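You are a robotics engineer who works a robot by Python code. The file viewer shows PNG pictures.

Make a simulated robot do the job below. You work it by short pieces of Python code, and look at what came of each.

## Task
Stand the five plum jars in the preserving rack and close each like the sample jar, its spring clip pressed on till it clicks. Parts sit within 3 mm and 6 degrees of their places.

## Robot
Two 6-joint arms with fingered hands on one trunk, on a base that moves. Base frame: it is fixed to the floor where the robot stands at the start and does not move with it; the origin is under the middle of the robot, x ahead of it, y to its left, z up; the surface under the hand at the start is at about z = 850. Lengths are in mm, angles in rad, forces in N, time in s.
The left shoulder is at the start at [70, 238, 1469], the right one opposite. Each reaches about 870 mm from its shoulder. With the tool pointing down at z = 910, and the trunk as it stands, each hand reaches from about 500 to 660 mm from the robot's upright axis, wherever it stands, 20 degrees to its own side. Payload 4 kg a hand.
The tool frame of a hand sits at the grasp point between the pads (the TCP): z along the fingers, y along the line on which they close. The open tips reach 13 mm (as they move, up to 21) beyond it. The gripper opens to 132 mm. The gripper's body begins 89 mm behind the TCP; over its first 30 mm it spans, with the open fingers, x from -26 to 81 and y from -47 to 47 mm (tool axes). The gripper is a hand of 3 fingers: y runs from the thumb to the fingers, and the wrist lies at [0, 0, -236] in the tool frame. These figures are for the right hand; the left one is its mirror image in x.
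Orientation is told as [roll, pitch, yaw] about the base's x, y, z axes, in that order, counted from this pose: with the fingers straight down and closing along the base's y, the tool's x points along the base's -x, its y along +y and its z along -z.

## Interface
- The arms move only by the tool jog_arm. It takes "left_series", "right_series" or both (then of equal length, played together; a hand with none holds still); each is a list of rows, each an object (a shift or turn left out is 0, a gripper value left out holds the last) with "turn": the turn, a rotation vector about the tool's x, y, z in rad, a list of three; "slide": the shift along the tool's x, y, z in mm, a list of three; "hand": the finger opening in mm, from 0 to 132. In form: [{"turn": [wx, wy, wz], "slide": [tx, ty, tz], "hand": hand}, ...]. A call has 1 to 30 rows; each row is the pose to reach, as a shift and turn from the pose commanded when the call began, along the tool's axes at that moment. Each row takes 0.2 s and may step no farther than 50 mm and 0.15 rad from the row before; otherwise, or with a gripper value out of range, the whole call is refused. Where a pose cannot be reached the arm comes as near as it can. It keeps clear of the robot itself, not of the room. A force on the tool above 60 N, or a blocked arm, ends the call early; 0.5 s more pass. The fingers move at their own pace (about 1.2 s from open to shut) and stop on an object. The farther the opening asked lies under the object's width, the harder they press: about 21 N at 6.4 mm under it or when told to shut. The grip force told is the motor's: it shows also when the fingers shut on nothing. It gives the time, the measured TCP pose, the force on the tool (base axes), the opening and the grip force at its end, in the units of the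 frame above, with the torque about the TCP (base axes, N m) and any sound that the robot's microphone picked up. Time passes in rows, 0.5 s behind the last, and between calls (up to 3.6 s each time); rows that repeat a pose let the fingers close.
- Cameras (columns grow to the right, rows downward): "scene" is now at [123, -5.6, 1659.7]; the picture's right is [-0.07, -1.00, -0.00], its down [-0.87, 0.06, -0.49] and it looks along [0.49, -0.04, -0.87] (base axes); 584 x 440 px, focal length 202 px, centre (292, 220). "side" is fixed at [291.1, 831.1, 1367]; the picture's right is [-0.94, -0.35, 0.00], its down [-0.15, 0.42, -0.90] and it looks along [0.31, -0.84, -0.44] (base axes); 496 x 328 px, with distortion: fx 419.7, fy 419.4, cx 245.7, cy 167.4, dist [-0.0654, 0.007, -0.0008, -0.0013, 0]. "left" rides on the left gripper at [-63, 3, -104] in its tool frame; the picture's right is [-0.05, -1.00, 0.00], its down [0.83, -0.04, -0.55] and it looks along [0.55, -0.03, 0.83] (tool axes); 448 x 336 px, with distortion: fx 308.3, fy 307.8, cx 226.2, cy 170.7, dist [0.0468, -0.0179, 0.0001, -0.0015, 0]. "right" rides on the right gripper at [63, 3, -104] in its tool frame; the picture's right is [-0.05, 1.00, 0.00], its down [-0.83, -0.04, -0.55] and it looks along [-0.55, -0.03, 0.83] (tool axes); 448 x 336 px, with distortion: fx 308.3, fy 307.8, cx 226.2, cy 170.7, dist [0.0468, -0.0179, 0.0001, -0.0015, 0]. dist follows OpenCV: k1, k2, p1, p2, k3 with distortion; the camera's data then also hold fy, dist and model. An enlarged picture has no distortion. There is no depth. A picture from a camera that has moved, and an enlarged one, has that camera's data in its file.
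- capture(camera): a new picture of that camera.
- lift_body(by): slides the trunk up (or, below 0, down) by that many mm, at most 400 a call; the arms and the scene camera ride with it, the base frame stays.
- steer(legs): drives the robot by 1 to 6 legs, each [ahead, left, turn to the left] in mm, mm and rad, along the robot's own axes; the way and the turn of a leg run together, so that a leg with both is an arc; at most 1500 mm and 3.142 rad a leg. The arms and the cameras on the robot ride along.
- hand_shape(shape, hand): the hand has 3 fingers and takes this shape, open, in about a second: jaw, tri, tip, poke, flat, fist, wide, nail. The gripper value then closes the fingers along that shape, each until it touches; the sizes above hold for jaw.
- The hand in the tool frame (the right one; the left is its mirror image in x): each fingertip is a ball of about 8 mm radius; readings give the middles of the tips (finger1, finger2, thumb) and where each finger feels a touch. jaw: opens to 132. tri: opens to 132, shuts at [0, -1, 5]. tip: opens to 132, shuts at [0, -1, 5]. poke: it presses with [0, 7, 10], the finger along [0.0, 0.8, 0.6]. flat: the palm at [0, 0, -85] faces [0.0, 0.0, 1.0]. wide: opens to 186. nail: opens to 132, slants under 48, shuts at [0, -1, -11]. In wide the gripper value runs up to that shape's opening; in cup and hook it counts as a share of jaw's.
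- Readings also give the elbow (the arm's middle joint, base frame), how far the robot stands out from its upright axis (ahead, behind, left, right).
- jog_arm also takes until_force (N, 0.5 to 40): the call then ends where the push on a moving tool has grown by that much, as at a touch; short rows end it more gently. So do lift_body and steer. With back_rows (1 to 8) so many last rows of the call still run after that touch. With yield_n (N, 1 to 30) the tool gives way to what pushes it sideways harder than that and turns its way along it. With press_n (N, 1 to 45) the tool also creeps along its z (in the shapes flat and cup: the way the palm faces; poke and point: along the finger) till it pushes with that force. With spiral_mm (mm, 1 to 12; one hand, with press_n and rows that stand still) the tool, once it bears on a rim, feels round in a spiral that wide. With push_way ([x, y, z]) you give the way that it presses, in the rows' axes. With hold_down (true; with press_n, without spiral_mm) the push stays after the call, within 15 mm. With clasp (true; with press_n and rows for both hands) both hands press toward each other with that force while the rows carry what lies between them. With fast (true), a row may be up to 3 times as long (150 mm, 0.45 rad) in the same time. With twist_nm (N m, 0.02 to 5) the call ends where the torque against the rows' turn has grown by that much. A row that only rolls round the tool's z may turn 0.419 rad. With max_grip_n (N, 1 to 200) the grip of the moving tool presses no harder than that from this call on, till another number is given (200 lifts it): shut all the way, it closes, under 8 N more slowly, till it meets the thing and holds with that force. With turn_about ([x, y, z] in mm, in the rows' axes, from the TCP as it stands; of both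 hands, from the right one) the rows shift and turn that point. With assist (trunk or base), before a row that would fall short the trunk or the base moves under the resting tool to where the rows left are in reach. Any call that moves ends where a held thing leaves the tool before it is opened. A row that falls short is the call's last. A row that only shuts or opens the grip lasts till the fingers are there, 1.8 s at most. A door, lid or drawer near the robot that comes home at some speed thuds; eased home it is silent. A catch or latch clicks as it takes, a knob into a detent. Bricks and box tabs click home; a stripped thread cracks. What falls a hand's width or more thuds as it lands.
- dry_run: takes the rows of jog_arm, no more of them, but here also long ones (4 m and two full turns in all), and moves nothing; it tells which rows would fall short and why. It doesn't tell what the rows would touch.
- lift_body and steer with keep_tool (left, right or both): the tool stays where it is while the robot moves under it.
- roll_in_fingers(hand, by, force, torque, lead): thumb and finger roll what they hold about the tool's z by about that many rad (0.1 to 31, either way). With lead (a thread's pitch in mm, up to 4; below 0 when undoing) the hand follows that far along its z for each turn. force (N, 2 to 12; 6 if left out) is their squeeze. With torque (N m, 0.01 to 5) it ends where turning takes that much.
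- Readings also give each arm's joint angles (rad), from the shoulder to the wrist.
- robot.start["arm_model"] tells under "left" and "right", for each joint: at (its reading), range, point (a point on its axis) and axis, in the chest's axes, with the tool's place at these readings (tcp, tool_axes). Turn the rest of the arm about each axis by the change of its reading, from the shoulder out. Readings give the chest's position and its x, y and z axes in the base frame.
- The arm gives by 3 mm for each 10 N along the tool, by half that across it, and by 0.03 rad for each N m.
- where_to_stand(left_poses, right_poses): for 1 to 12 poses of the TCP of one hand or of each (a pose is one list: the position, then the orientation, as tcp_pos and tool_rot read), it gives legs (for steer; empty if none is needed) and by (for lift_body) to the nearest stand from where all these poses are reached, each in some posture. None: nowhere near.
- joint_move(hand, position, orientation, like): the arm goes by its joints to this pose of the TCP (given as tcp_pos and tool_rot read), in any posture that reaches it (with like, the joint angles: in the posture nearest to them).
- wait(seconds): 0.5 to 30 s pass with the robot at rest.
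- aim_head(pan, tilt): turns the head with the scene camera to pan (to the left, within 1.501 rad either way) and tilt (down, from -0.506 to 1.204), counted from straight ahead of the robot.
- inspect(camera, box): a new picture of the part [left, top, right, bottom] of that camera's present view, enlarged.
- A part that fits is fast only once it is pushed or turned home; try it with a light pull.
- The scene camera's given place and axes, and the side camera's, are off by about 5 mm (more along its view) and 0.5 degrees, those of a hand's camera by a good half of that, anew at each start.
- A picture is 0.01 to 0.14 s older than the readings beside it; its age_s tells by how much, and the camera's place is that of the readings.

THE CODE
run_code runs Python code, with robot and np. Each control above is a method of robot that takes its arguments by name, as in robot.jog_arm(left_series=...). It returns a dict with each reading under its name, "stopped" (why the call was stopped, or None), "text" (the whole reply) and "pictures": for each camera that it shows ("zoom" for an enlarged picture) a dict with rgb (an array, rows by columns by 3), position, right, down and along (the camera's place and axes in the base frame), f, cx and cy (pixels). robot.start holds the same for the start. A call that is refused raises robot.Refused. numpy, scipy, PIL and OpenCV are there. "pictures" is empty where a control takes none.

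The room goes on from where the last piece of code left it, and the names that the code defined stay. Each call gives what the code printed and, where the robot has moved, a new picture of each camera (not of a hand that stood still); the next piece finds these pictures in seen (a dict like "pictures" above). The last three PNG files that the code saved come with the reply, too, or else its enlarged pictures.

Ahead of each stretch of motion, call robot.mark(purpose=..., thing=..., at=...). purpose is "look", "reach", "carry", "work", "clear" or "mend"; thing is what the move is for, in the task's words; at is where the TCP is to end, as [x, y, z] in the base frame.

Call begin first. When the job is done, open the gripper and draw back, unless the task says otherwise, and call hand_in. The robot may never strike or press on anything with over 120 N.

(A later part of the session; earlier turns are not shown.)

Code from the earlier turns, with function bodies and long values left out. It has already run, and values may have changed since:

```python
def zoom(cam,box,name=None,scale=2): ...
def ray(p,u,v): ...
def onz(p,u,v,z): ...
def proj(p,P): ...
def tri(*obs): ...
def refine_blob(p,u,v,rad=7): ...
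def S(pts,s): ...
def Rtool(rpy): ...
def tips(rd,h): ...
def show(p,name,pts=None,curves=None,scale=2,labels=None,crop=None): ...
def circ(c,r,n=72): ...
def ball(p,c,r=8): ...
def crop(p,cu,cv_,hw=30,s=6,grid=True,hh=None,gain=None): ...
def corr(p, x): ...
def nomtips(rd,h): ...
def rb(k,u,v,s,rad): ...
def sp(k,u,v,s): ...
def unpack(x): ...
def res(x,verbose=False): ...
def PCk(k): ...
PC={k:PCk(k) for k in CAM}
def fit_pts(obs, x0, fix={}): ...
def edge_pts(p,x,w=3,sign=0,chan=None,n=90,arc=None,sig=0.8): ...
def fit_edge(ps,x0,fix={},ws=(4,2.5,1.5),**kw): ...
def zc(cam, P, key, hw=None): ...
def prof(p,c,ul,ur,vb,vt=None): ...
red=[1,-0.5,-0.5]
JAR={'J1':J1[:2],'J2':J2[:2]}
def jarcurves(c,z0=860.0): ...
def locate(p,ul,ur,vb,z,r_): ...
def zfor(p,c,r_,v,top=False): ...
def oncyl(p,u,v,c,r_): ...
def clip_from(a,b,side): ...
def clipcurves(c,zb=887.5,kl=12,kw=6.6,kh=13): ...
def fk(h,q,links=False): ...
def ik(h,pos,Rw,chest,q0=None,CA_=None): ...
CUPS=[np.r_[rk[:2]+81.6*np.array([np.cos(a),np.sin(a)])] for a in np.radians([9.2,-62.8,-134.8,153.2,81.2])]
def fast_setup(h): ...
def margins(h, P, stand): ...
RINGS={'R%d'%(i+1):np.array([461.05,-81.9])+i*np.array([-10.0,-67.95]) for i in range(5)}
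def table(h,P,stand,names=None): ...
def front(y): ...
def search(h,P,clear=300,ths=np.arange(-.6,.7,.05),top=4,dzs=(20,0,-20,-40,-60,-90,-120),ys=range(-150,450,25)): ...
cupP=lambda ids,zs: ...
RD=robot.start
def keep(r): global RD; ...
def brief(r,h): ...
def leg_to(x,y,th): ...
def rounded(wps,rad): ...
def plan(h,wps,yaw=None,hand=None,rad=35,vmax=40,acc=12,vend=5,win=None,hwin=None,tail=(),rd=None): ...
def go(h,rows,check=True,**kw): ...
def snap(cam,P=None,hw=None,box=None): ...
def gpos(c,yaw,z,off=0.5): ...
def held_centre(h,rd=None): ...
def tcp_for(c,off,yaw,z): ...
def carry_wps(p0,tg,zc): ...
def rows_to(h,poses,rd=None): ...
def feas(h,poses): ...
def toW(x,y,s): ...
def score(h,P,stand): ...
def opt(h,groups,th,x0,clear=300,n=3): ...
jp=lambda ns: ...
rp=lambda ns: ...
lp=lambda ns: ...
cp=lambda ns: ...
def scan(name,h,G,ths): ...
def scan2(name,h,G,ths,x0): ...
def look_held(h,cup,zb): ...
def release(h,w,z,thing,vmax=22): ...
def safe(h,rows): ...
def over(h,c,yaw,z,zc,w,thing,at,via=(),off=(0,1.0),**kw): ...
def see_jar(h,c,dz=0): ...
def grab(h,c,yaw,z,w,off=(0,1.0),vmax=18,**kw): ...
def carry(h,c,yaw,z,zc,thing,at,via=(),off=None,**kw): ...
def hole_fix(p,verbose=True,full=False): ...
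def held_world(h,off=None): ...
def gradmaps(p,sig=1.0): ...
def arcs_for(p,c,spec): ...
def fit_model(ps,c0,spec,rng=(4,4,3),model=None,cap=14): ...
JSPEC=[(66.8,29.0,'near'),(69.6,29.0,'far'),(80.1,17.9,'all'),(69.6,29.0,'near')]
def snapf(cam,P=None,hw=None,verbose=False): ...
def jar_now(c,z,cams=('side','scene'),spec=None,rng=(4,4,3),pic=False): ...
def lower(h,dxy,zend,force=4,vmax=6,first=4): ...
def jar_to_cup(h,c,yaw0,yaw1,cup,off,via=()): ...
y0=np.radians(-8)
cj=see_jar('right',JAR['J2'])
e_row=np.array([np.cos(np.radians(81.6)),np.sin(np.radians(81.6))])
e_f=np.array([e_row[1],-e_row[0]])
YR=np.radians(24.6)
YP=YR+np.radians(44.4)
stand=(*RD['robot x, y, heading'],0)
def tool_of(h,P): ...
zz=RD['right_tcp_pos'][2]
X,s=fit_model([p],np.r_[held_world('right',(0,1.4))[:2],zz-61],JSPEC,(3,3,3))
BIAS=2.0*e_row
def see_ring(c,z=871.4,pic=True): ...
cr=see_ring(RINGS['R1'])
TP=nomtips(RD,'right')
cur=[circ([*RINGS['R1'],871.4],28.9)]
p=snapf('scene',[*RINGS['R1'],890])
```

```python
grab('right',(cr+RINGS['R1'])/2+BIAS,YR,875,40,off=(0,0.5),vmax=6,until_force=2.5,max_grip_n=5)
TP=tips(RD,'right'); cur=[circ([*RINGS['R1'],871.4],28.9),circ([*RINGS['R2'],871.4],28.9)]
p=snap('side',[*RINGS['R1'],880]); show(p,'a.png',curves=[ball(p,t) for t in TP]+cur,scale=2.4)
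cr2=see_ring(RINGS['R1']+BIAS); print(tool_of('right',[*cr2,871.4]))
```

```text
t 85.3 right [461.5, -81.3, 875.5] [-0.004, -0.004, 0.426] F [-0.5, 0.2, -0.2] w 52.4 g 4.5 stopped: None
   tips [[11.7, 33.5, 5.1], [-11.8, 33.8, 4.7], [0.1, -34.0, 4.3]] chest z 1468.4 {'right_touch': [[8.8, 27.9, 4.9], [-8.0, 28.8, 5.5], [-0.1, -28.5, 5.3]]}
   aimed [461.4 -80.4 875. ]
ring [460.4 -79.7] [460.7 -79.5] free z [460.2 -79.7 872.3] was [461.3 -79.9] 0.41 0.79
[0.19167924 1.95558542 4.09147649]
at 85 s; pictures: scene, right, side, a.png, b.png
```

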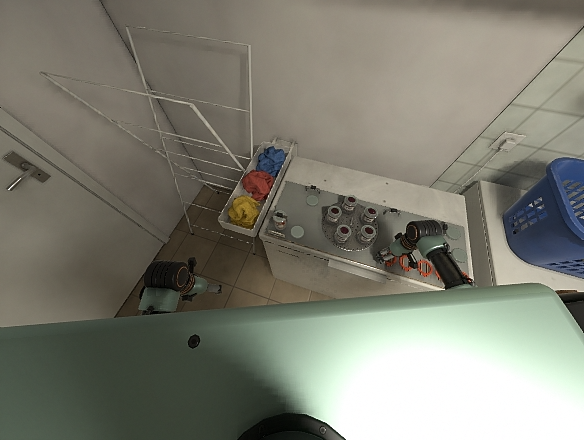

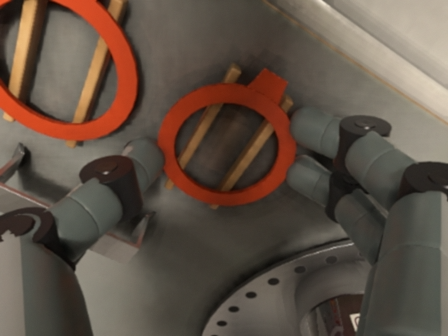

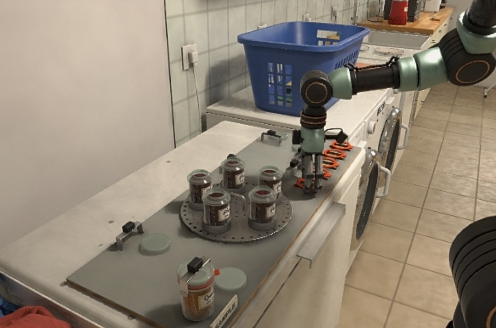

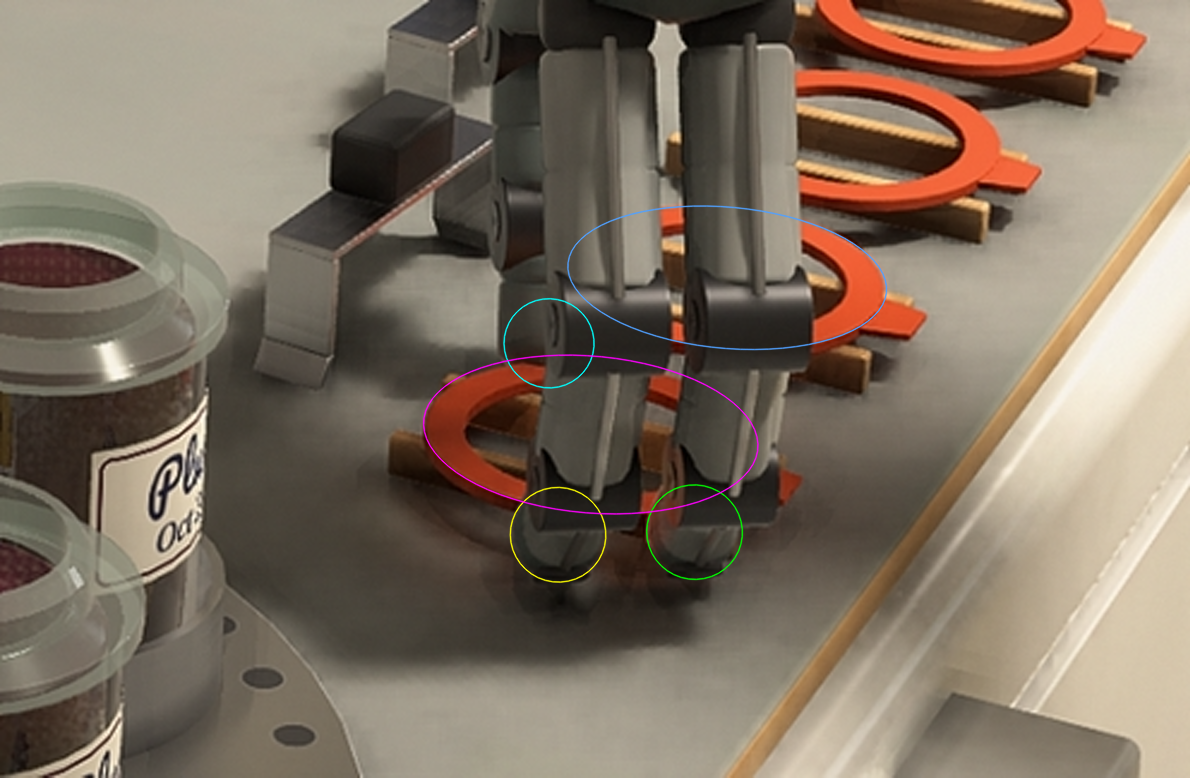

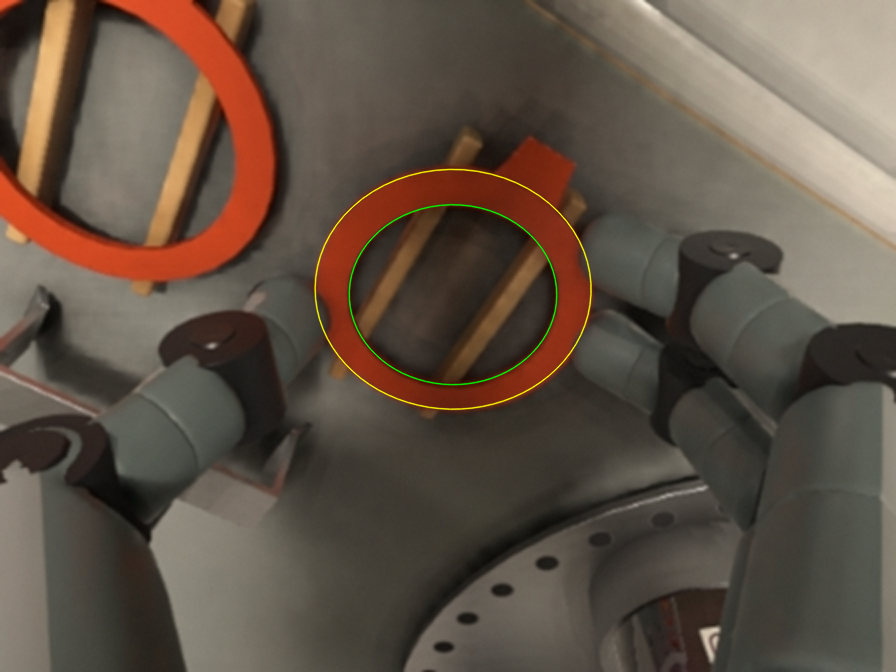

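```python
JC={}
for i in range(5):
    X,s=jar_now(CUPS[i],867); JC[i]=X; print(i,X.round(1),s,(X[:2]-CUPS[i]).round(1))
ROFF=(0.2,1.6)
carry('right',JC[4][:2],YP,960,976,'rubber ring',945,off=ROFF,rad=[45,16],vmax=36,acc=10,win=(40,12))
def ring_now(c,z,pic=True,cams=('side','scene')):
    ps=[snapf(k,[c[0],c[1],z]) if k!='right' else snapf(k) for k in cams]
    X,s=fit_model(ps,np.array([c[0],c[1],z],float),[(0,28.9,'far'),(-2.7,28.9,'near'),(0,21.8,'near'),(-2.7,21.8,'far')],(4,4,3),cap=25)
    if pic:
        for p,n in zip(ps,'ac'): show(p,n+'.png',curves=[circ(X,28.9),circ(X,21.8)],scale=2.2)
    return X,s
P=held_world('right',ROFF); X,s=ring_now(P[:2],P[2]); print('readings',P.round(1),'cams',X.round(1),s)
p=snap('right'); print(hole_fix(p))
xi,e=fit_edge([p],[*P,21.8],fix={3:21.8},ws=(6,3,2),sign=1,chan=red); print(xi.round(1),e,tool_of('right',xi[:3]))
show(p,'b.png',curves=[circ(xi[:3],21.8)]+jarcurves(JC[4][:2],867)[:1],scale=2)
```

```text
0 [667.8  94.7 867.6] 0.68 [0.5 0. ]
1 [623.2  10.  867.5] 0.64 [-0.9  0.9]
2 [529.   22.9 867.6] 0.72 [-0.2 -0.9]
3 [514.7 118.7 867.2] 0.76 [0.8 0.2]
4 [599.4 161.3 866.4] 0.74 [ 0.1 -1. ]
t 88.7 right [599.4, 163.7, 959.8] [0.003, -0.001, 1.205] F [-0.2, 0.5, 0.5] w 51.4 g 5.4 stopped: None
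   tips [[11.8, 32.8, 4.3], [-11.3, 33.1, 4.6], [0.1, -34.0, 4.3]] chest z 1467.4 {'right_touch': [[8.3, 28.3, 5.4], [-8.1, 28.4, 4.8], [0.3, -27.8, 6.3]]}
   aimed [601.  160.9 960. ] 15 rows
readings [597.8 164.1 955.8] cams [599.2 162.5 954.3] 0.43
   holes 6 shift [ 0.58 -2.07] mad [0.06 0.11]
[ 0.5791659  -2.06565056]
[599.  165.3 952.7  21.8] 0.6753309617041643 [-1.31912769  0.91908185  7.12028236]
at 89 s; pictures: scene, right, side, a.png, c.png, b.png
```

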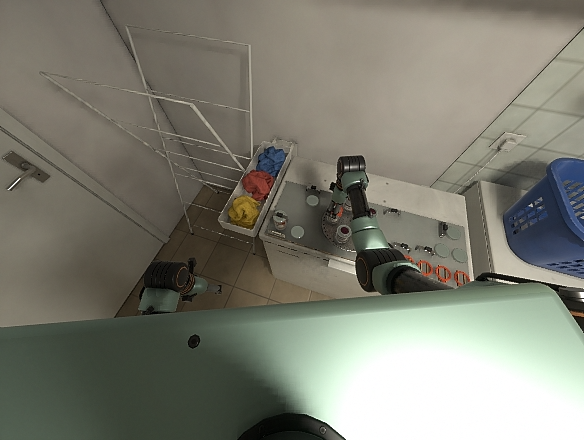

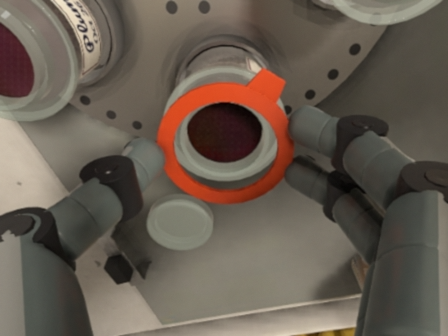

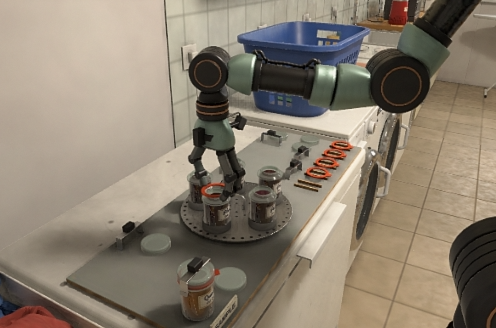

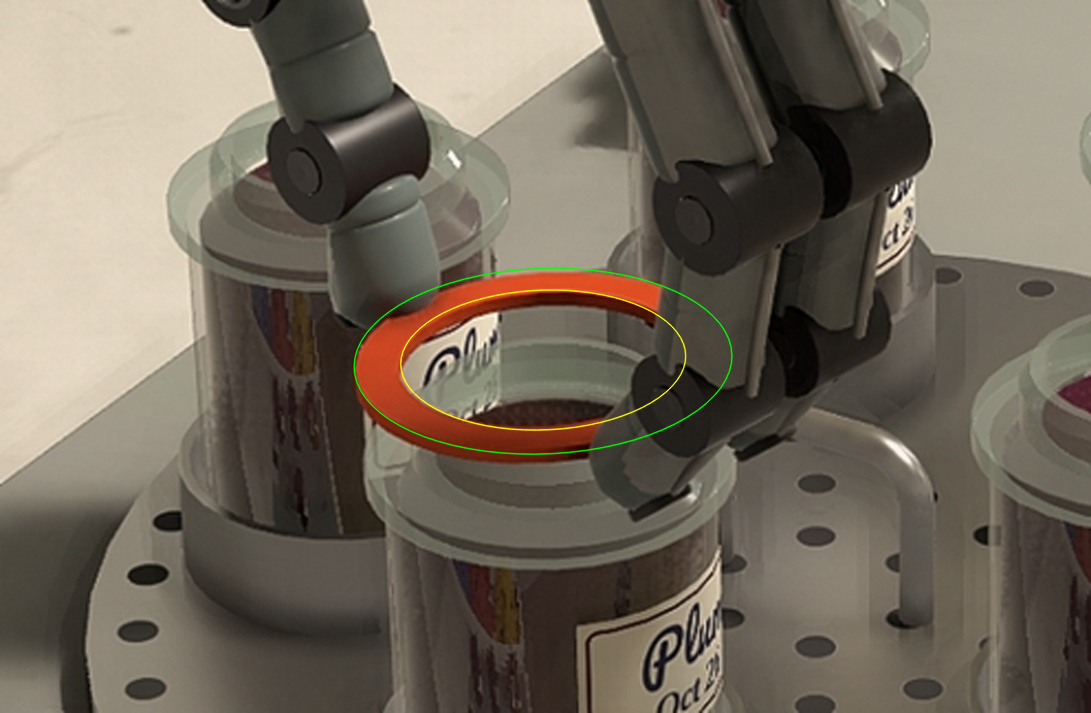

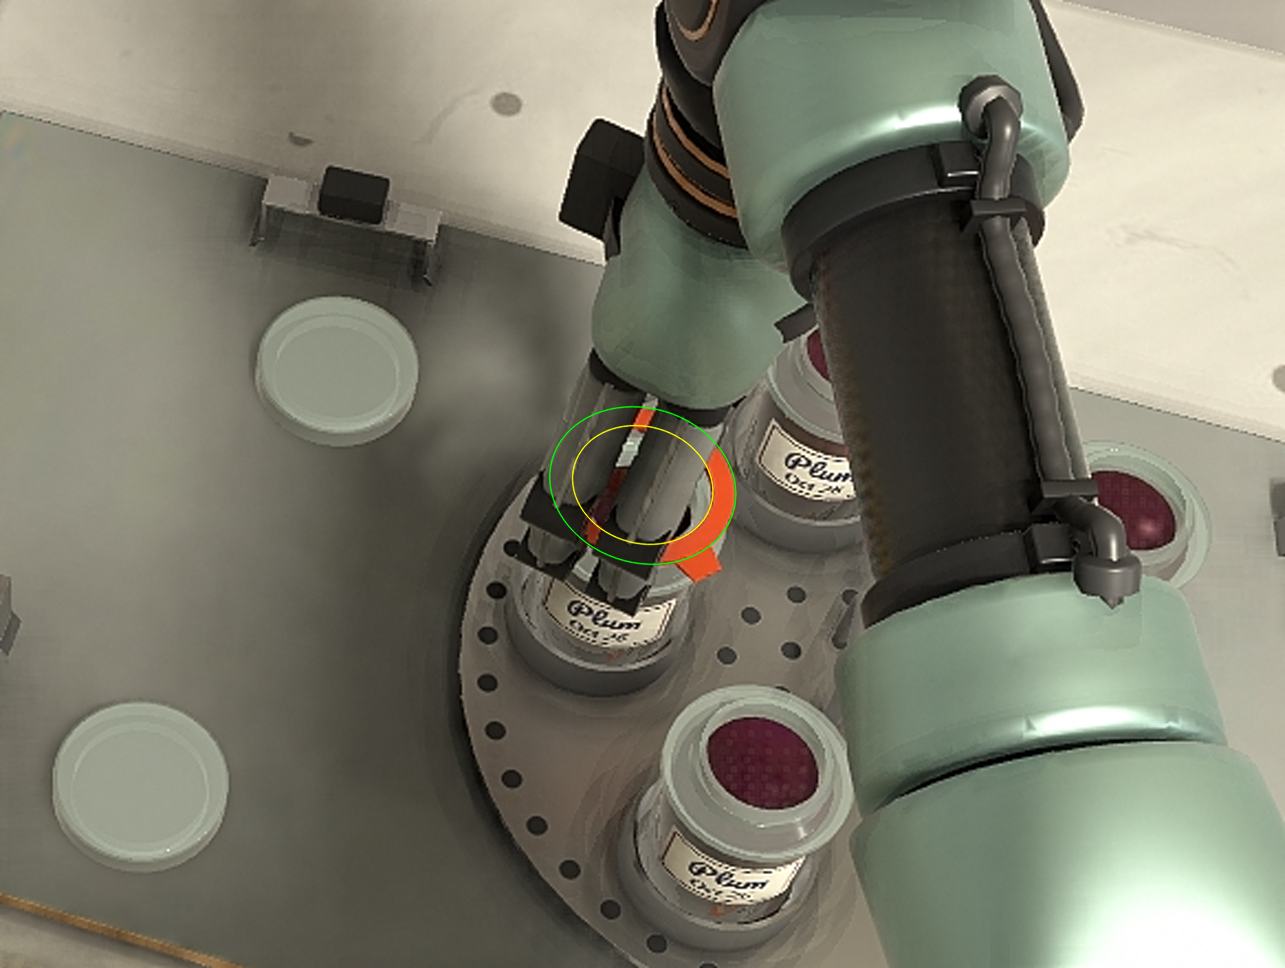

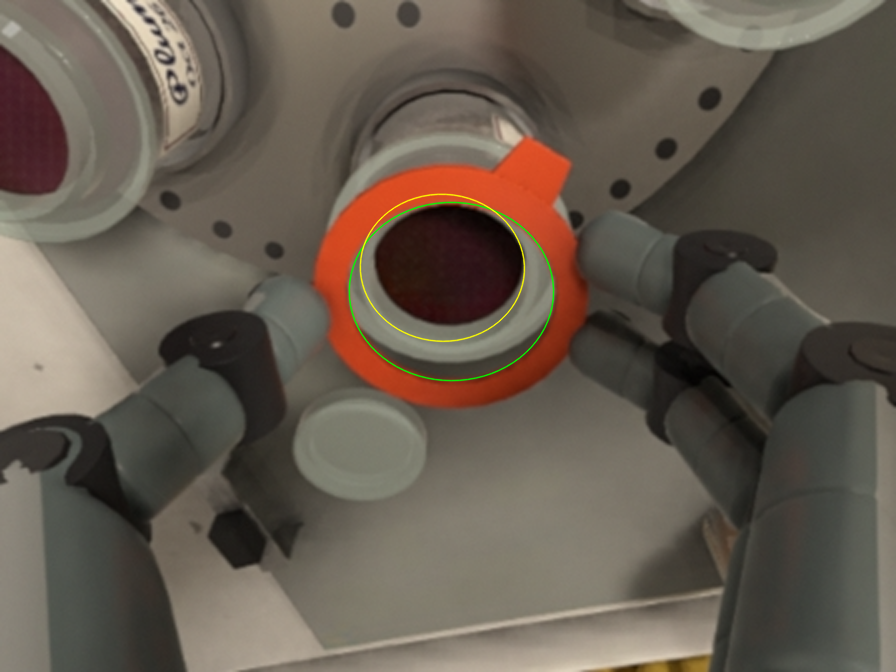

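```python
p=snap('right'); Xj,s=fit_model([p],np.r_[JC[4][:2],867],[(66.8,29.0,'near'),(80.1,17.9,'all'),(77.2,21.4,'far')],(4,4,0)); print(Xj,s)
show(p,'b.png',curves=jarcurves(Xj[:2],867),scale=2)
lower('right',np.array([0.4,-0.8]),943,force=2,vmax=4,first=3)
P=held_world('right',ROFF)
p=snap('side',[*JC[4][:2],940]); show(p,'a.png',scale=2.4)
```

```text
[598.76889548 163.68180226 867.        ] 0.62
t 90.4 right [600.9, 162.3, 945.4] [0.003, -0.001, 1.205] F [-0.2, 0.2, 0.6] w 51.4 g 5.0 stopped: stopped in row 5 (right hand): the force on the tool changed by as much as was asked; the commanded pose now lies on the row's line, as far along as the tool got
   tips [[11.8, 32.8, 4.3], [-11.3, 33.1, 4.6], [0.1, -34.0, 4.3]] chest z 1467.4 {'right_touch': [[8.3, 27.9, 6.1], [-7.6, 28.2, 6.4], [0.5, -27.6, 6.8]]}
at 90 s; pictures: scene, right, side, b.png, a.png
```

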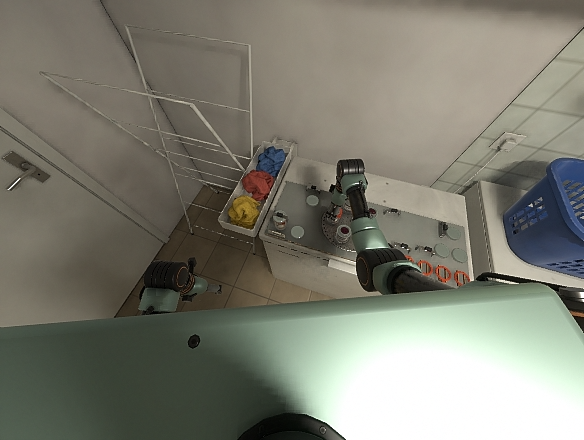

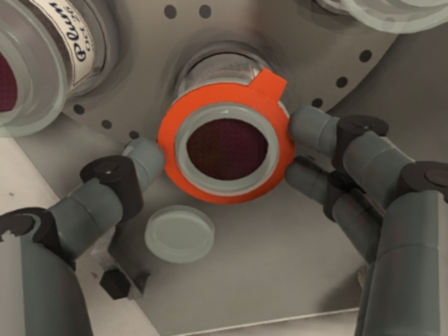

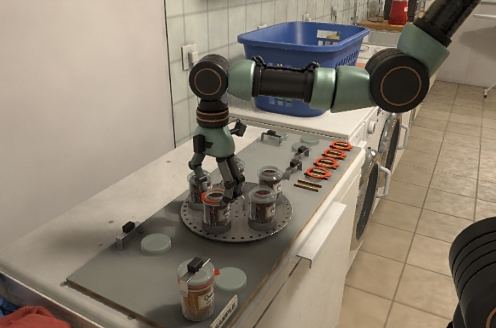

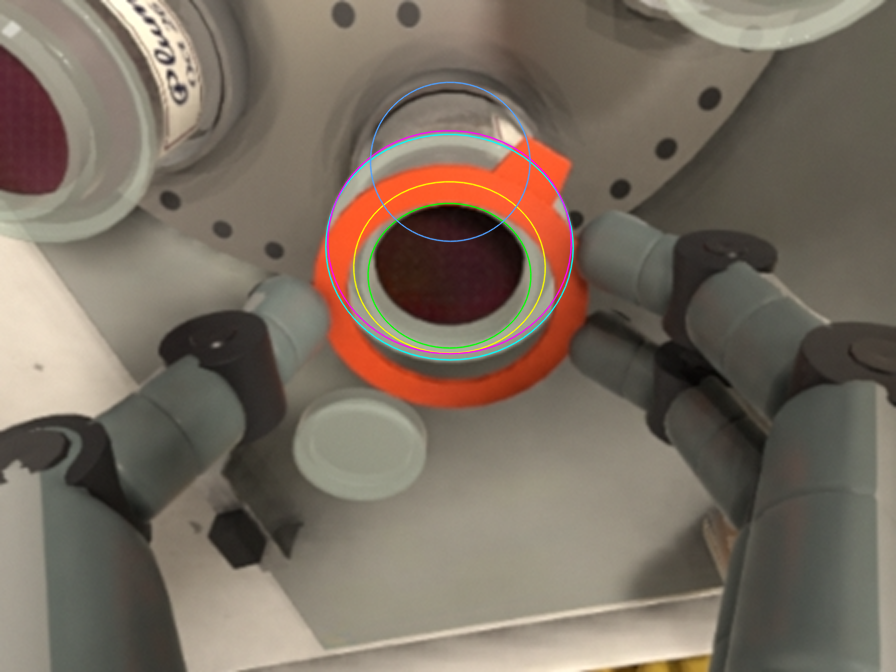

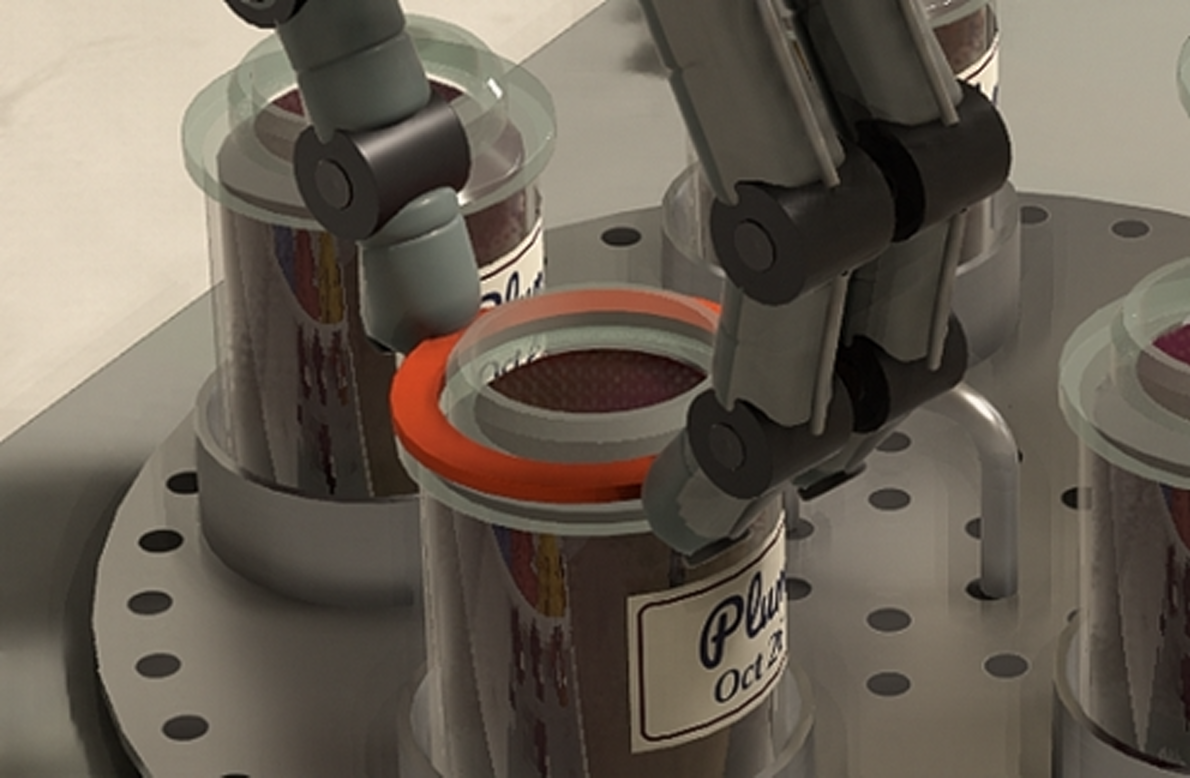

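```python
def to_ring(n,via=()):
    release('right',64,972,'rubber ring')
    over('right',RINGS[n]+BIAS,YR,891,974,64,'rubber ring',874,off=(0,0.5),rad=45,win=(0,30),via=via)
    return see_ring(RINGS[n])
cr=to_ring('R2')
p=snap('side',[*JC[4][:2],930]); show(p,'a.png',scale=2.4)
print(jar_now(CUPS[4],867))
```

```text
t 92.5 right [601.1, 162.6, 971.8] [0.003, -0.001, 1.205] F [0.6, 1.2, -0.1] w 63.1 g 0.0 stopped: None
   tips [[11.9, 39.6, 5.2], [-12.5, 39.9, 4.7], [0.5, -40.3, 4.5]] chest z 1467.4 {}
t 95.6 right [451.5, -150.2, 891.4] [0.005, 0.0, 0.433] F [-0.5, 0.6, 0.1] w 63.2 g 0.1 stopped: None
   tips [[11.9, 39.6, 5.2], [-12.5, 39.9, 4.7], [0.5, -40.3, 4.5]] chest z 1468.5 {}
   aimed [ 451.6 -148.3  891. ] 14 rows
ring [ 450.4 -149.6] [ 450.6 -149.5] free z [ 450.1 -149.7  872.6] was [ 451.  -149.9] 0.38 0.32
(array([599.76889548, 161.30680226, 870.25      ]), 0.74)
at 96 s; pictures: scene, right, side, b.png, a.png
```

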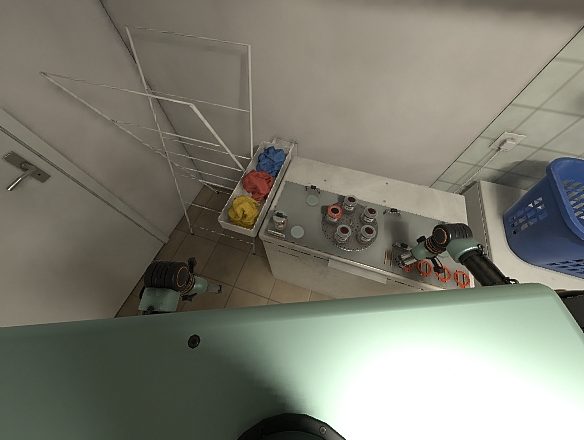

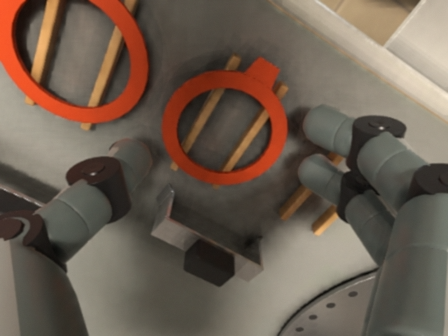

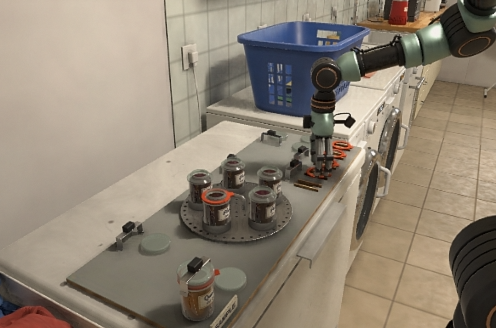

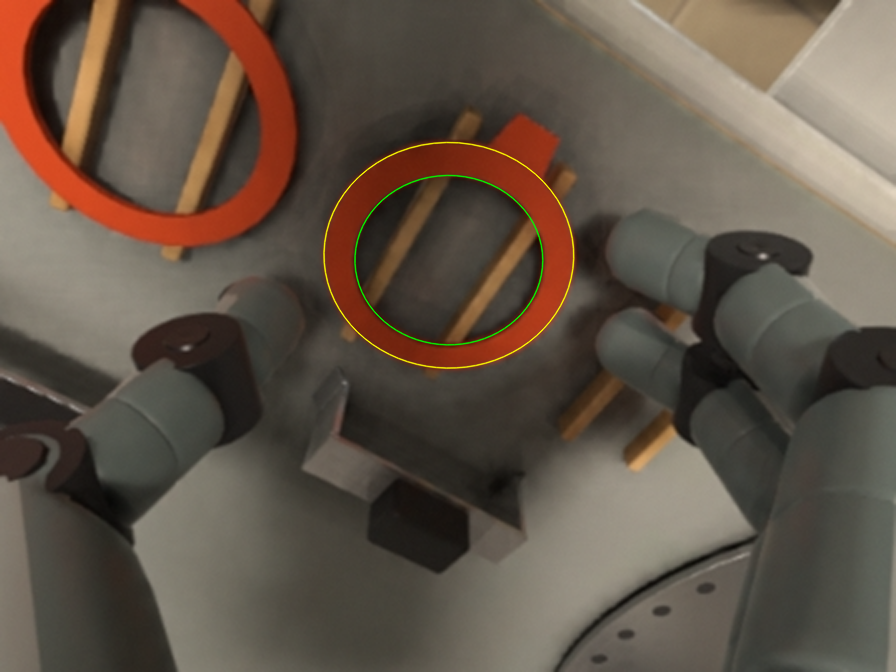

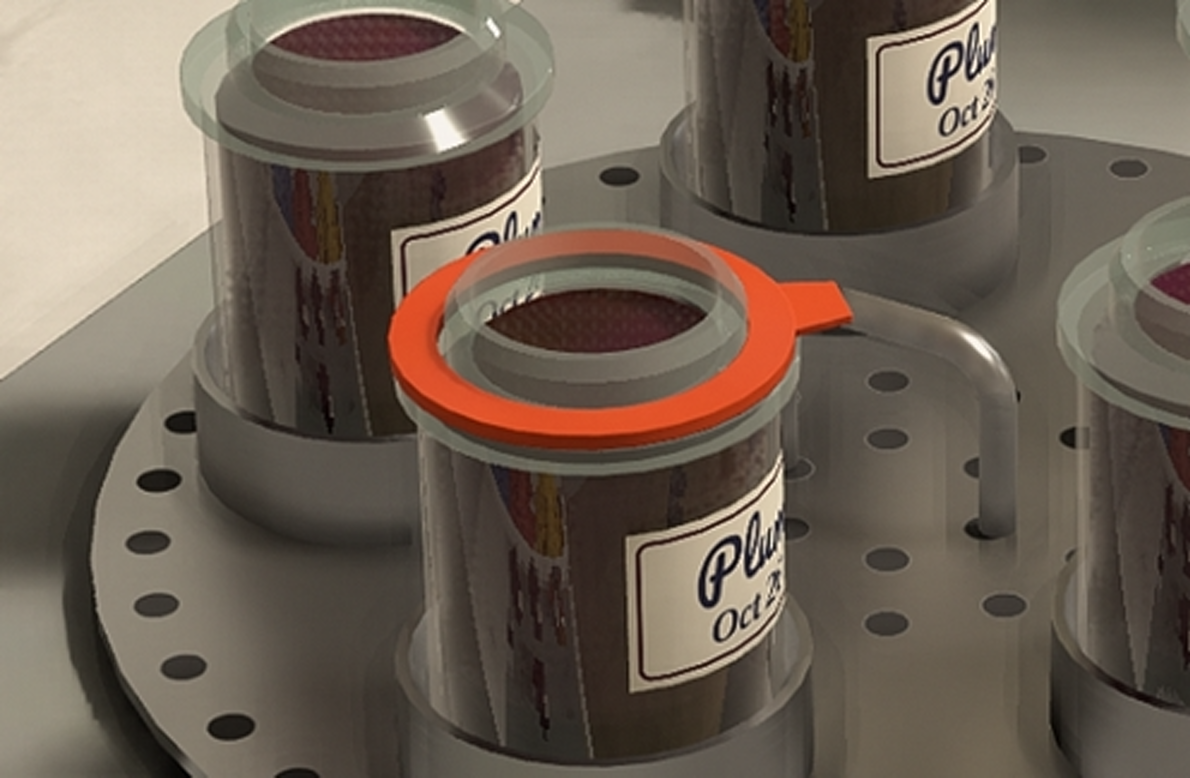

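```python
def ring_to_jar(n,cr,i,via=()):
    grab('right',(cr+RINGS[n])/2+BIAS,YR,874.2,40,off=(0,0.5),vmax=6,until_force=2.5,max_grip_n=5)
    if RD['stopped']:
        assert RD['right_tcp_pos'][2]<876.5
        go('right',[{'hand':40}],check=False,max_grip_n=5)
    assert 49<RD['right_gripper_width']<55 and all(t is not None for t in RD['right_touch'])
    carry('right',JC[i][:2],YP,960,976,'rubber ring',945,off=ROFF,rad=[45]+[40]*len(via)+[16],vmax=36,acc=10,win=(40,12),via=via)
    assert 49<RD['right_gripper_width']<55
    P=held_world('right',ROFF); X,s=ring_now(P[:2],P[2]-1,pic=False)
    p=snap('right'); z=RD['right_tcp_pos'][2]
    Xj,sj=fit_model([p],np.r_[JC[i][:2],867.2],[(66.8,29.0,'near'),(80.1,17.9,'all'),(77.2,21.4,'far')],(5,5,0))
    xi,e=fit_edge([p],[*P[:2],z-5.3,21.8],fix={2:z-5.3,3:21.8},ws=(6,3,2),sign=1,chan=red)
    show(p,'b.png',curves=jarcurves(Xj[:2],867.2)[:1]+[circ(xi[:3],21.8)],scale=2)
    d1=JC[i][:2]-X[:2]; d2=Xj[:2]-xi[:2]; print('   corr fixed cams',d1.round(1),s,'hand cam',d2.round(1),sj,round(e,2),'ring in tool',tool_of('right',xi[:3]).round(1))
    d=(d1+2*d2)/3 if np.linalg.norm(d1-d2)<2 else d2
    assert sj>0.45 and np.linalg.norm(d)<4.5
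    lower('right',d,943,force=2,vmax=4,first=3)
    assert RD['right_tcp_pos'][2]<947.5
ring_to_jar('R2',cr,0)
p=snap('side',[*JC[0][:2],940]); show(p,'a.png',scale=2.4)
```

```text
t 97.2 right [451.3, -147.9, 873.8] [-0.004, 0.004, 0.434] F [-0.7, -0.3, 1.1] w 63.2 g 0.1 stopped: stopped in row 4 (right hand): the force on the tool changed by as much as was asked; the commanded pose now lies on the row's line, as far along as the tool got
   tips [[11.9, 39.6, 5.2], [-12.5, 39.9, 4.7], [0.5, -40.3, 4.5]] chest z 1468.5 {'right_touch': [None, [-12.6, 40.9, 13.5], None]}
   aimed [ 451.3 -148.2  874.2]
t 98.1 right [450.8, -147.6, 873.8] [-0.004, 0.004, 0.434] F [-0.2, 0.3, 0.4] w 52.0 g 4.7 stopped: None
   tips [[11.4, 34.4, 5.1], [-12.0, 34.5, 5.1], [0.2, -33.2, 4.5]] chest z 1468.5 {'left_mean force': [0.0, -0.1, -0.3], 'right_mean force': [0.12, -0.1, 0.3], 'right_touch': [[9.1, 28.5, 4.8], [-8.0, 27.5, 5.2], [-0.4, -27.6, 4.4]]}
t 101.7 right [671.0, 95.1, 962.2] [0.001, -0.002, 1.204] F [-0.2, 0.5, -0.6] w 51.4 g 4.9 stopped: None
   tips [[11.4, 34.4, 5.1], [-12.0, 34.5, 5.1], [0.2, -33.2, 4.5]] chest z 1468.6 {'right_touch': [[9.8, 28.8, 5.2], [-8.1, 28.4, 5.3], [-0.5, -26.4, 4.9]]}
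   aimed [669.4  94.3 960. ] 16 rows
   corr fixed cams [-0.6  1.5] 0.5 hand cam [-0.7  0.7] 0.6 0.65 ring in tool [0.6 2.4 5.3]
t 103.5 right [670.8, 93.7, 945.0] [0.001, -0.002, 1.202] F [-0.5, -0.8, 2.2] w 50.9 g 5.0 stopped: stopped in row 5 (right hand): the force on the tool changed by as much as was asked; the commanded pose now lies on the row's line, as far along as the tool got
   tips [[11.4, 34.4, 5.1], [-12.0, 34.5, 5.1], [-0.3, -32.9, 4.1]] chest z 1468.6 {'right_touch': [[9.2, 28.7, 4.9], [-9.4, 28.3, 5.9], [-0.1, -27.3, 4.8]]}
at 104 s; pictures: scene, right, side, b.png, a.png
```

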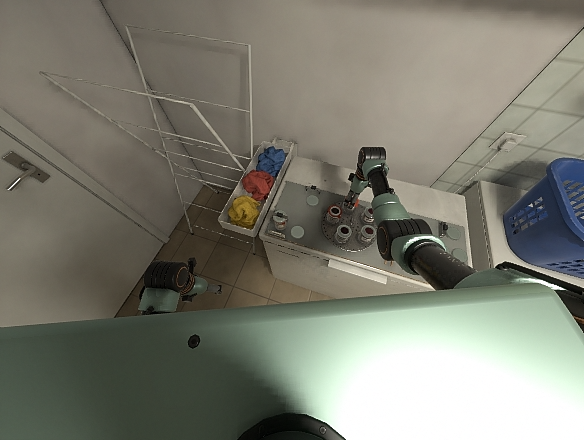

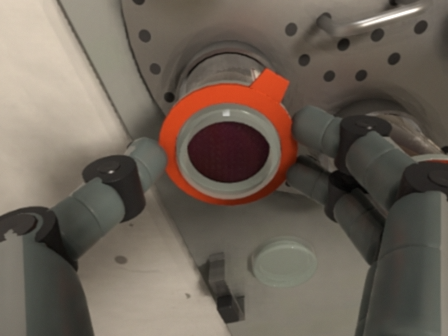

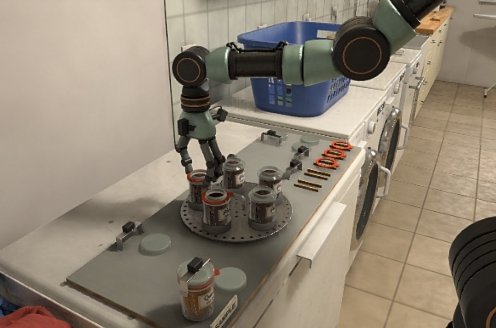

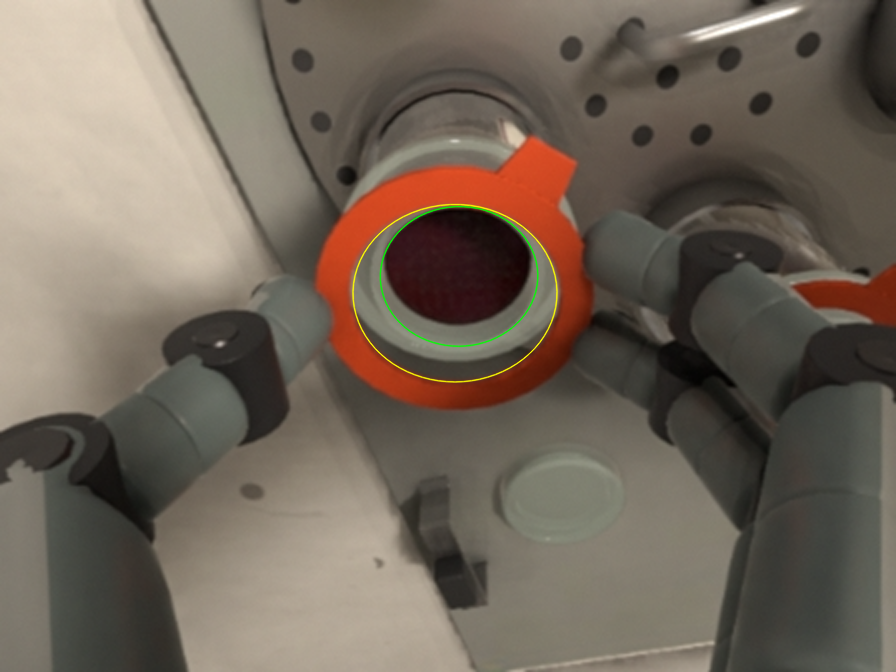

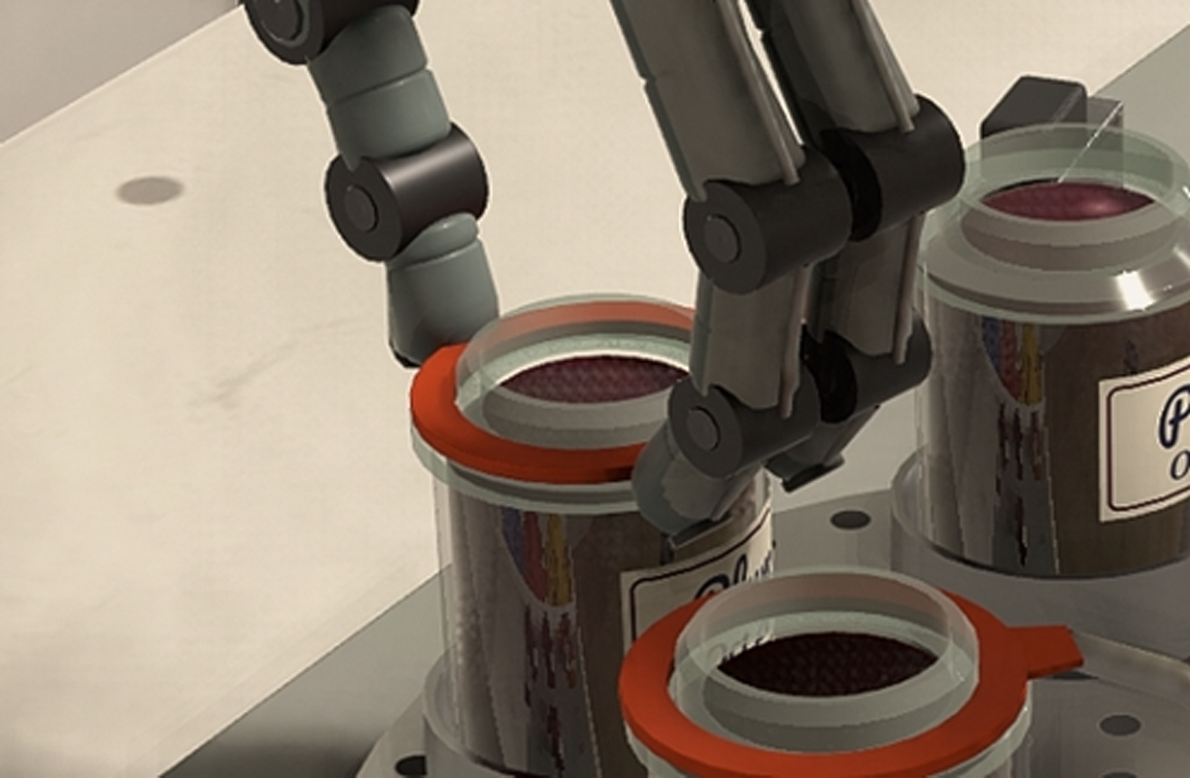

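```python
stand=(*RD['robot x, y, heading'],0)
for n in ('R3','R4','R5'):
    c=RINGS[n]; print(n); table('right',[[*c,z] for z in (891,915,935,975)]+[[c[0]+40,c[1]+25,935],[c[0]+70,c[1]+90,960]],stand)
```

```text
R3
[ 441 -218  891] q1 -0.38 q2 0.93 q4 1.42 wp 1.10 over -116  sc 0.24
[ 441 -218  915] q1 -0.45 q2 1.03 q4 1.50 wp 1.08 over -132  sc 0.16
[ 441 -218  935] q1 -0.52 q2 1.13 q4 1.56 wp 1.04 over -145  sc 0.08
[ 441 -218  975] q1 -0.86 q2 1.57 q4 1.67 wp 0.71 over -168  sc -0.07
[ 481 -193  935] q1 -0.28 q2 0.95 q4 1.50 wp 1.25 over -131  sc 0.22
[ 511 -128  960] q1 -0.12 q2 0.81 q4 1.59 wp 1.46 over -150  sc 0.35
R4
[ 431 -286  891] q1 -0.41 q2 1.01 q4 1.24 wp 1.01 over -86  sc 0.17
[ 431 -286  915] q1 -0.51 q2 1.12 q4 1.33 wp 0.97 over -100  sc 0.09
[ 431 -286  935] q1 -0.61 q2 1.23 q4 1.39 wp 0.91 over -112  sc 0.03
[ 431 -286  975] q1 -0.92 q2 1.57 q4 1.51 wp 0.65 over -134  sc -0.11
[ 471 -261  935] q1 -0.35 q2 1.07 q4 1.34 wp 1.12 over -104  sc 0.13
[ 501 -196  960] q1 -0.23 q2 0.99 q4 1.49 wp 1.30 over -131  sc 0.19
R5
[ 421 -354  891] q1 -0.33 q2 1.02 q4 0.97 wp 0.99 over -48  sc 0.16
[ 421 -354  915] q1 -0.45 q2 1.12 q4 1.08 wp 0.96 over -62  sc 0.09
[ 421 -354  935] q1 -0.57 q2 1.22 q4 1.16 wp 0.91 over -73  sc 0.03
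[ 421 -354  975] q1 -0.99 q2 1.57 q4 1.29 wp 0.64 over -94  sc -0.09
[ 461 -329  935] q1 -0.33 q2 1.11 q4 1.13 wp 1.08 over -69  sc 0.10
[ 491 -264  960] q1 -0.30 q2 1.10 q4 1.34 wp 1.18 over -103  sc 0.10
at 104 s; pictures: none, as the robot has not moved
```

```python
def carry(h,c,yaw,z,zc,thing,at,via=(),off=None,lift=None,**kw):
    if off is None: off=held_centre(h)[0]
    p0=RD[h+'_tcp_pos']; tg=tcp_for(c,off,yaw,z)
    wps=[[p0[0],p0[1],lift or zc]]+[list(v) for v in via]+[[tg[0],tg[1],zc],tg]
    a=dict(rad=22,vmax=34,acc=9,win=(35,15)); a.update(kw)
    rows=safe(h,plan(h,wps,yaw=yaw,**a)); carry.W=plan.W
    robot.mark(purpose='carry',thing=thing,at=tcp_for(c,off,yaw,at))
    r=go(h,rows,check=False); print('   aimed',np.round(tg,1),len(rows),'rows'); return r
def ring_vias(n,i):
    c=RINGS[n]; ex={0:580,1:590,2:520,3:505,4:550}[i]
    return [[c[0]+45,c[1]+40,938],[ex,-75,977]]
def to_ring(n,frm):
    release('right',64,972,'rubber ring')
    h='right'; v=ring_vias(n,frm)[::-1]; v[0][2]=973; c=RINGS[n]+BIAS; tg=tcp_for(c,(0,0.5),YR,891)
    rows=safe(h,plan(h,v+[[tg[0],tg[1],908],tg],yaw=YR,hand=64,rad=[50,40,14],vmax=40,acc=12,win=(0,45)))
    robot.mark(purpose='reach',thing='rubber ring',at=tcp_for(c,(0,0.5),YR,874.8))
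    go(h,rows,check=False); print('   aimed',np.round(tg,1),len(rows),'rows')
    return see_ring(RINGS[n])
def ring_to_jar(n,cr,i):
    assert np.linalg.norm(cr-RINGS[n])<2.5
    grab('right',(cr+RINGS[n])/2+BIAS,YR,874.8,40,off=(0,0.5),vmax=6,until_force=2.5,max_grip_n=5)
    if RD['stopped']:
        assert RD['right_tcp_pos'][2]<876.5
        go('right',[{'hand':40}],check=False,max_grip_n=5)
    assert 49<RD['right_gripper_width']<55 and all(t is not None for t in RD['right_touch'])
    carry('right',JC[i][:2],YP,960,977,'rubber ring',945,off=(0.3,1.9),lift=905,rad=[18,40,40,16],vmax=36,acc=10,win=(70,12),via=ring_vias(n,i))
    assert 49<RD['right_gripper_width']<55
    P=held_world('right',ROFF); X,s=ring_now(P[:2],P[2]-1,pic=False)
    p=snap('right'); z=RD['right_tcp_pos'][2]
    Xj,sj=fit_model([p],np.r_[JC[i][:2],867.2],[(66.8,29.0,'near'),(80.1,17.9,'all'),(77.2,21.4,'far')],(5,5,0))
    xi,e=fit_edge([p],[*P[:2],z-5.3,21.8],fix={2:z-5.3,3:21.8},ws=(6,3,2),sign=1,chan=red)
    show(p,'b.png',curves=jarcurves(Xj[:2],867.2)[:1]+[circ(xi[:3],21.8)],scale=2)
    d1=JC[i][:2]-X[:2]; d2=Xj[:2]-xi[:2]; print('   corr fixed cams',d1.round(1),s,'hand cam',d2.round(1),sj,round(e,2),'ring in tool',tool_of('right',xi[:3]).round(1))
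    d=(d1+2*d2)/3 if np.linalg.norm(d1-d2)<2 else d2
    assert sj>0.45 and np.linalg.norm(d)<4.5
    lower('right',d,943,force=2,vmax=4,first=3)
    assert RD['right_tcp_pos'][2]<947.5
    p=snap('side',[*JC[i][:2],940]); show(p,'a.png',scale=2.4)
cr=to_ring('R3',0)
ring_to_jar('R3',cr,3)
```

```text
t 105.5 right [669.9, 94.8, 971.3] [-0.001, -0.002, 1.202] F [0.0, -1.0, 0.3] w 63.5 g 0.1 stopped: None
   tips [[12.1, 39.8, 4.8], [-11.9, 40.8, 4.8], [0.0, -41.2, 3.8]] chest z 1468.6 {}
t 108.9 right [442.8, -218.0, 890.3] [0.001, -0.002, 0.428] F [-0.6, 0.3, 0.6] w 63.5 g 0.0 stopped: None
   tips [[12.1, 39.8, 4.8], [-11.9, 40.8, 4.8], [0.0, -41.2, 3.8]] chest z 1469.0 {}
   aimed [ 441.6 -216.3  891. ] 15 rows
ring [ 440.8 -217.8] [ 440.9 -217.6] free z [ 440.5 -217.8  872.2] was [ 441.  -217.8] 0.36 0.29
t 111.0 right [440.5, -215.6, 874.7] [0.001, -0.002, 0.428] F [0.3, -0.1, 0.2] w 51.5 g 5.4 stopped: None
   tips [[12.0, 33.3, 4.8], [-12.0, 32.9, 4.9], [0.3, -34.0, 4.1]] chest z 1469.0 {'right_touch': [[7.4, 29.4, 4.5], [-8.2, 27.2, 4.9], [0.3, -27.0, 3.7]]}
   aimed [ 441.4 -216.2  874.8]
t 114.6 right [516.2, 121.3, 959.2] [0.002, 0.002, 1.209] F [-0.5, 0.6, 0.2] w 51.4 g 5.0 stopped: None
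   tips [[12.0, 33.3, 4.8], [-12.0, 32.9, 4.9], [0.3, -34.0, 4.1]] chest z 1468.4 {'right_touch': [[8.0, 29.6, 5.3], [-8.5, 28.5, 4.5], [-0.7, -26.7, 4.5]]}
   aimed [516.6 118.3 960. ] 16 rows
   corr fixed cams [ 0.6 -0.2] 0.46 hand cam [ 0.7 -1.4] 0.63 0.58 ring in tool [0.6 3.  5.3]
t 116.4 right [516.9, 120.0, 945.9] [0.003, 0.002, 1.208] F [-0.9, -0.1, 2.0] w 51.1 g 5.0 stopped: stopped in row 5 (right hand): the force on the tool changed by as much as was asked; the commanded pose now lies on the row's line, as far along as the tool got
   tips [[12.0, 33.3, 4.8], [-12.0, 32.9, 4.9], [0.3, -34.0, 4.1]] chest z 1468.4 {'right_touch': [[8.7, 29.3, 4.6], [-9.7, 28.2, 7.1], [-0.5, -26.7, 3.8]]}
at 116 s; pictures: scene, right, side, b.png, a.png
```

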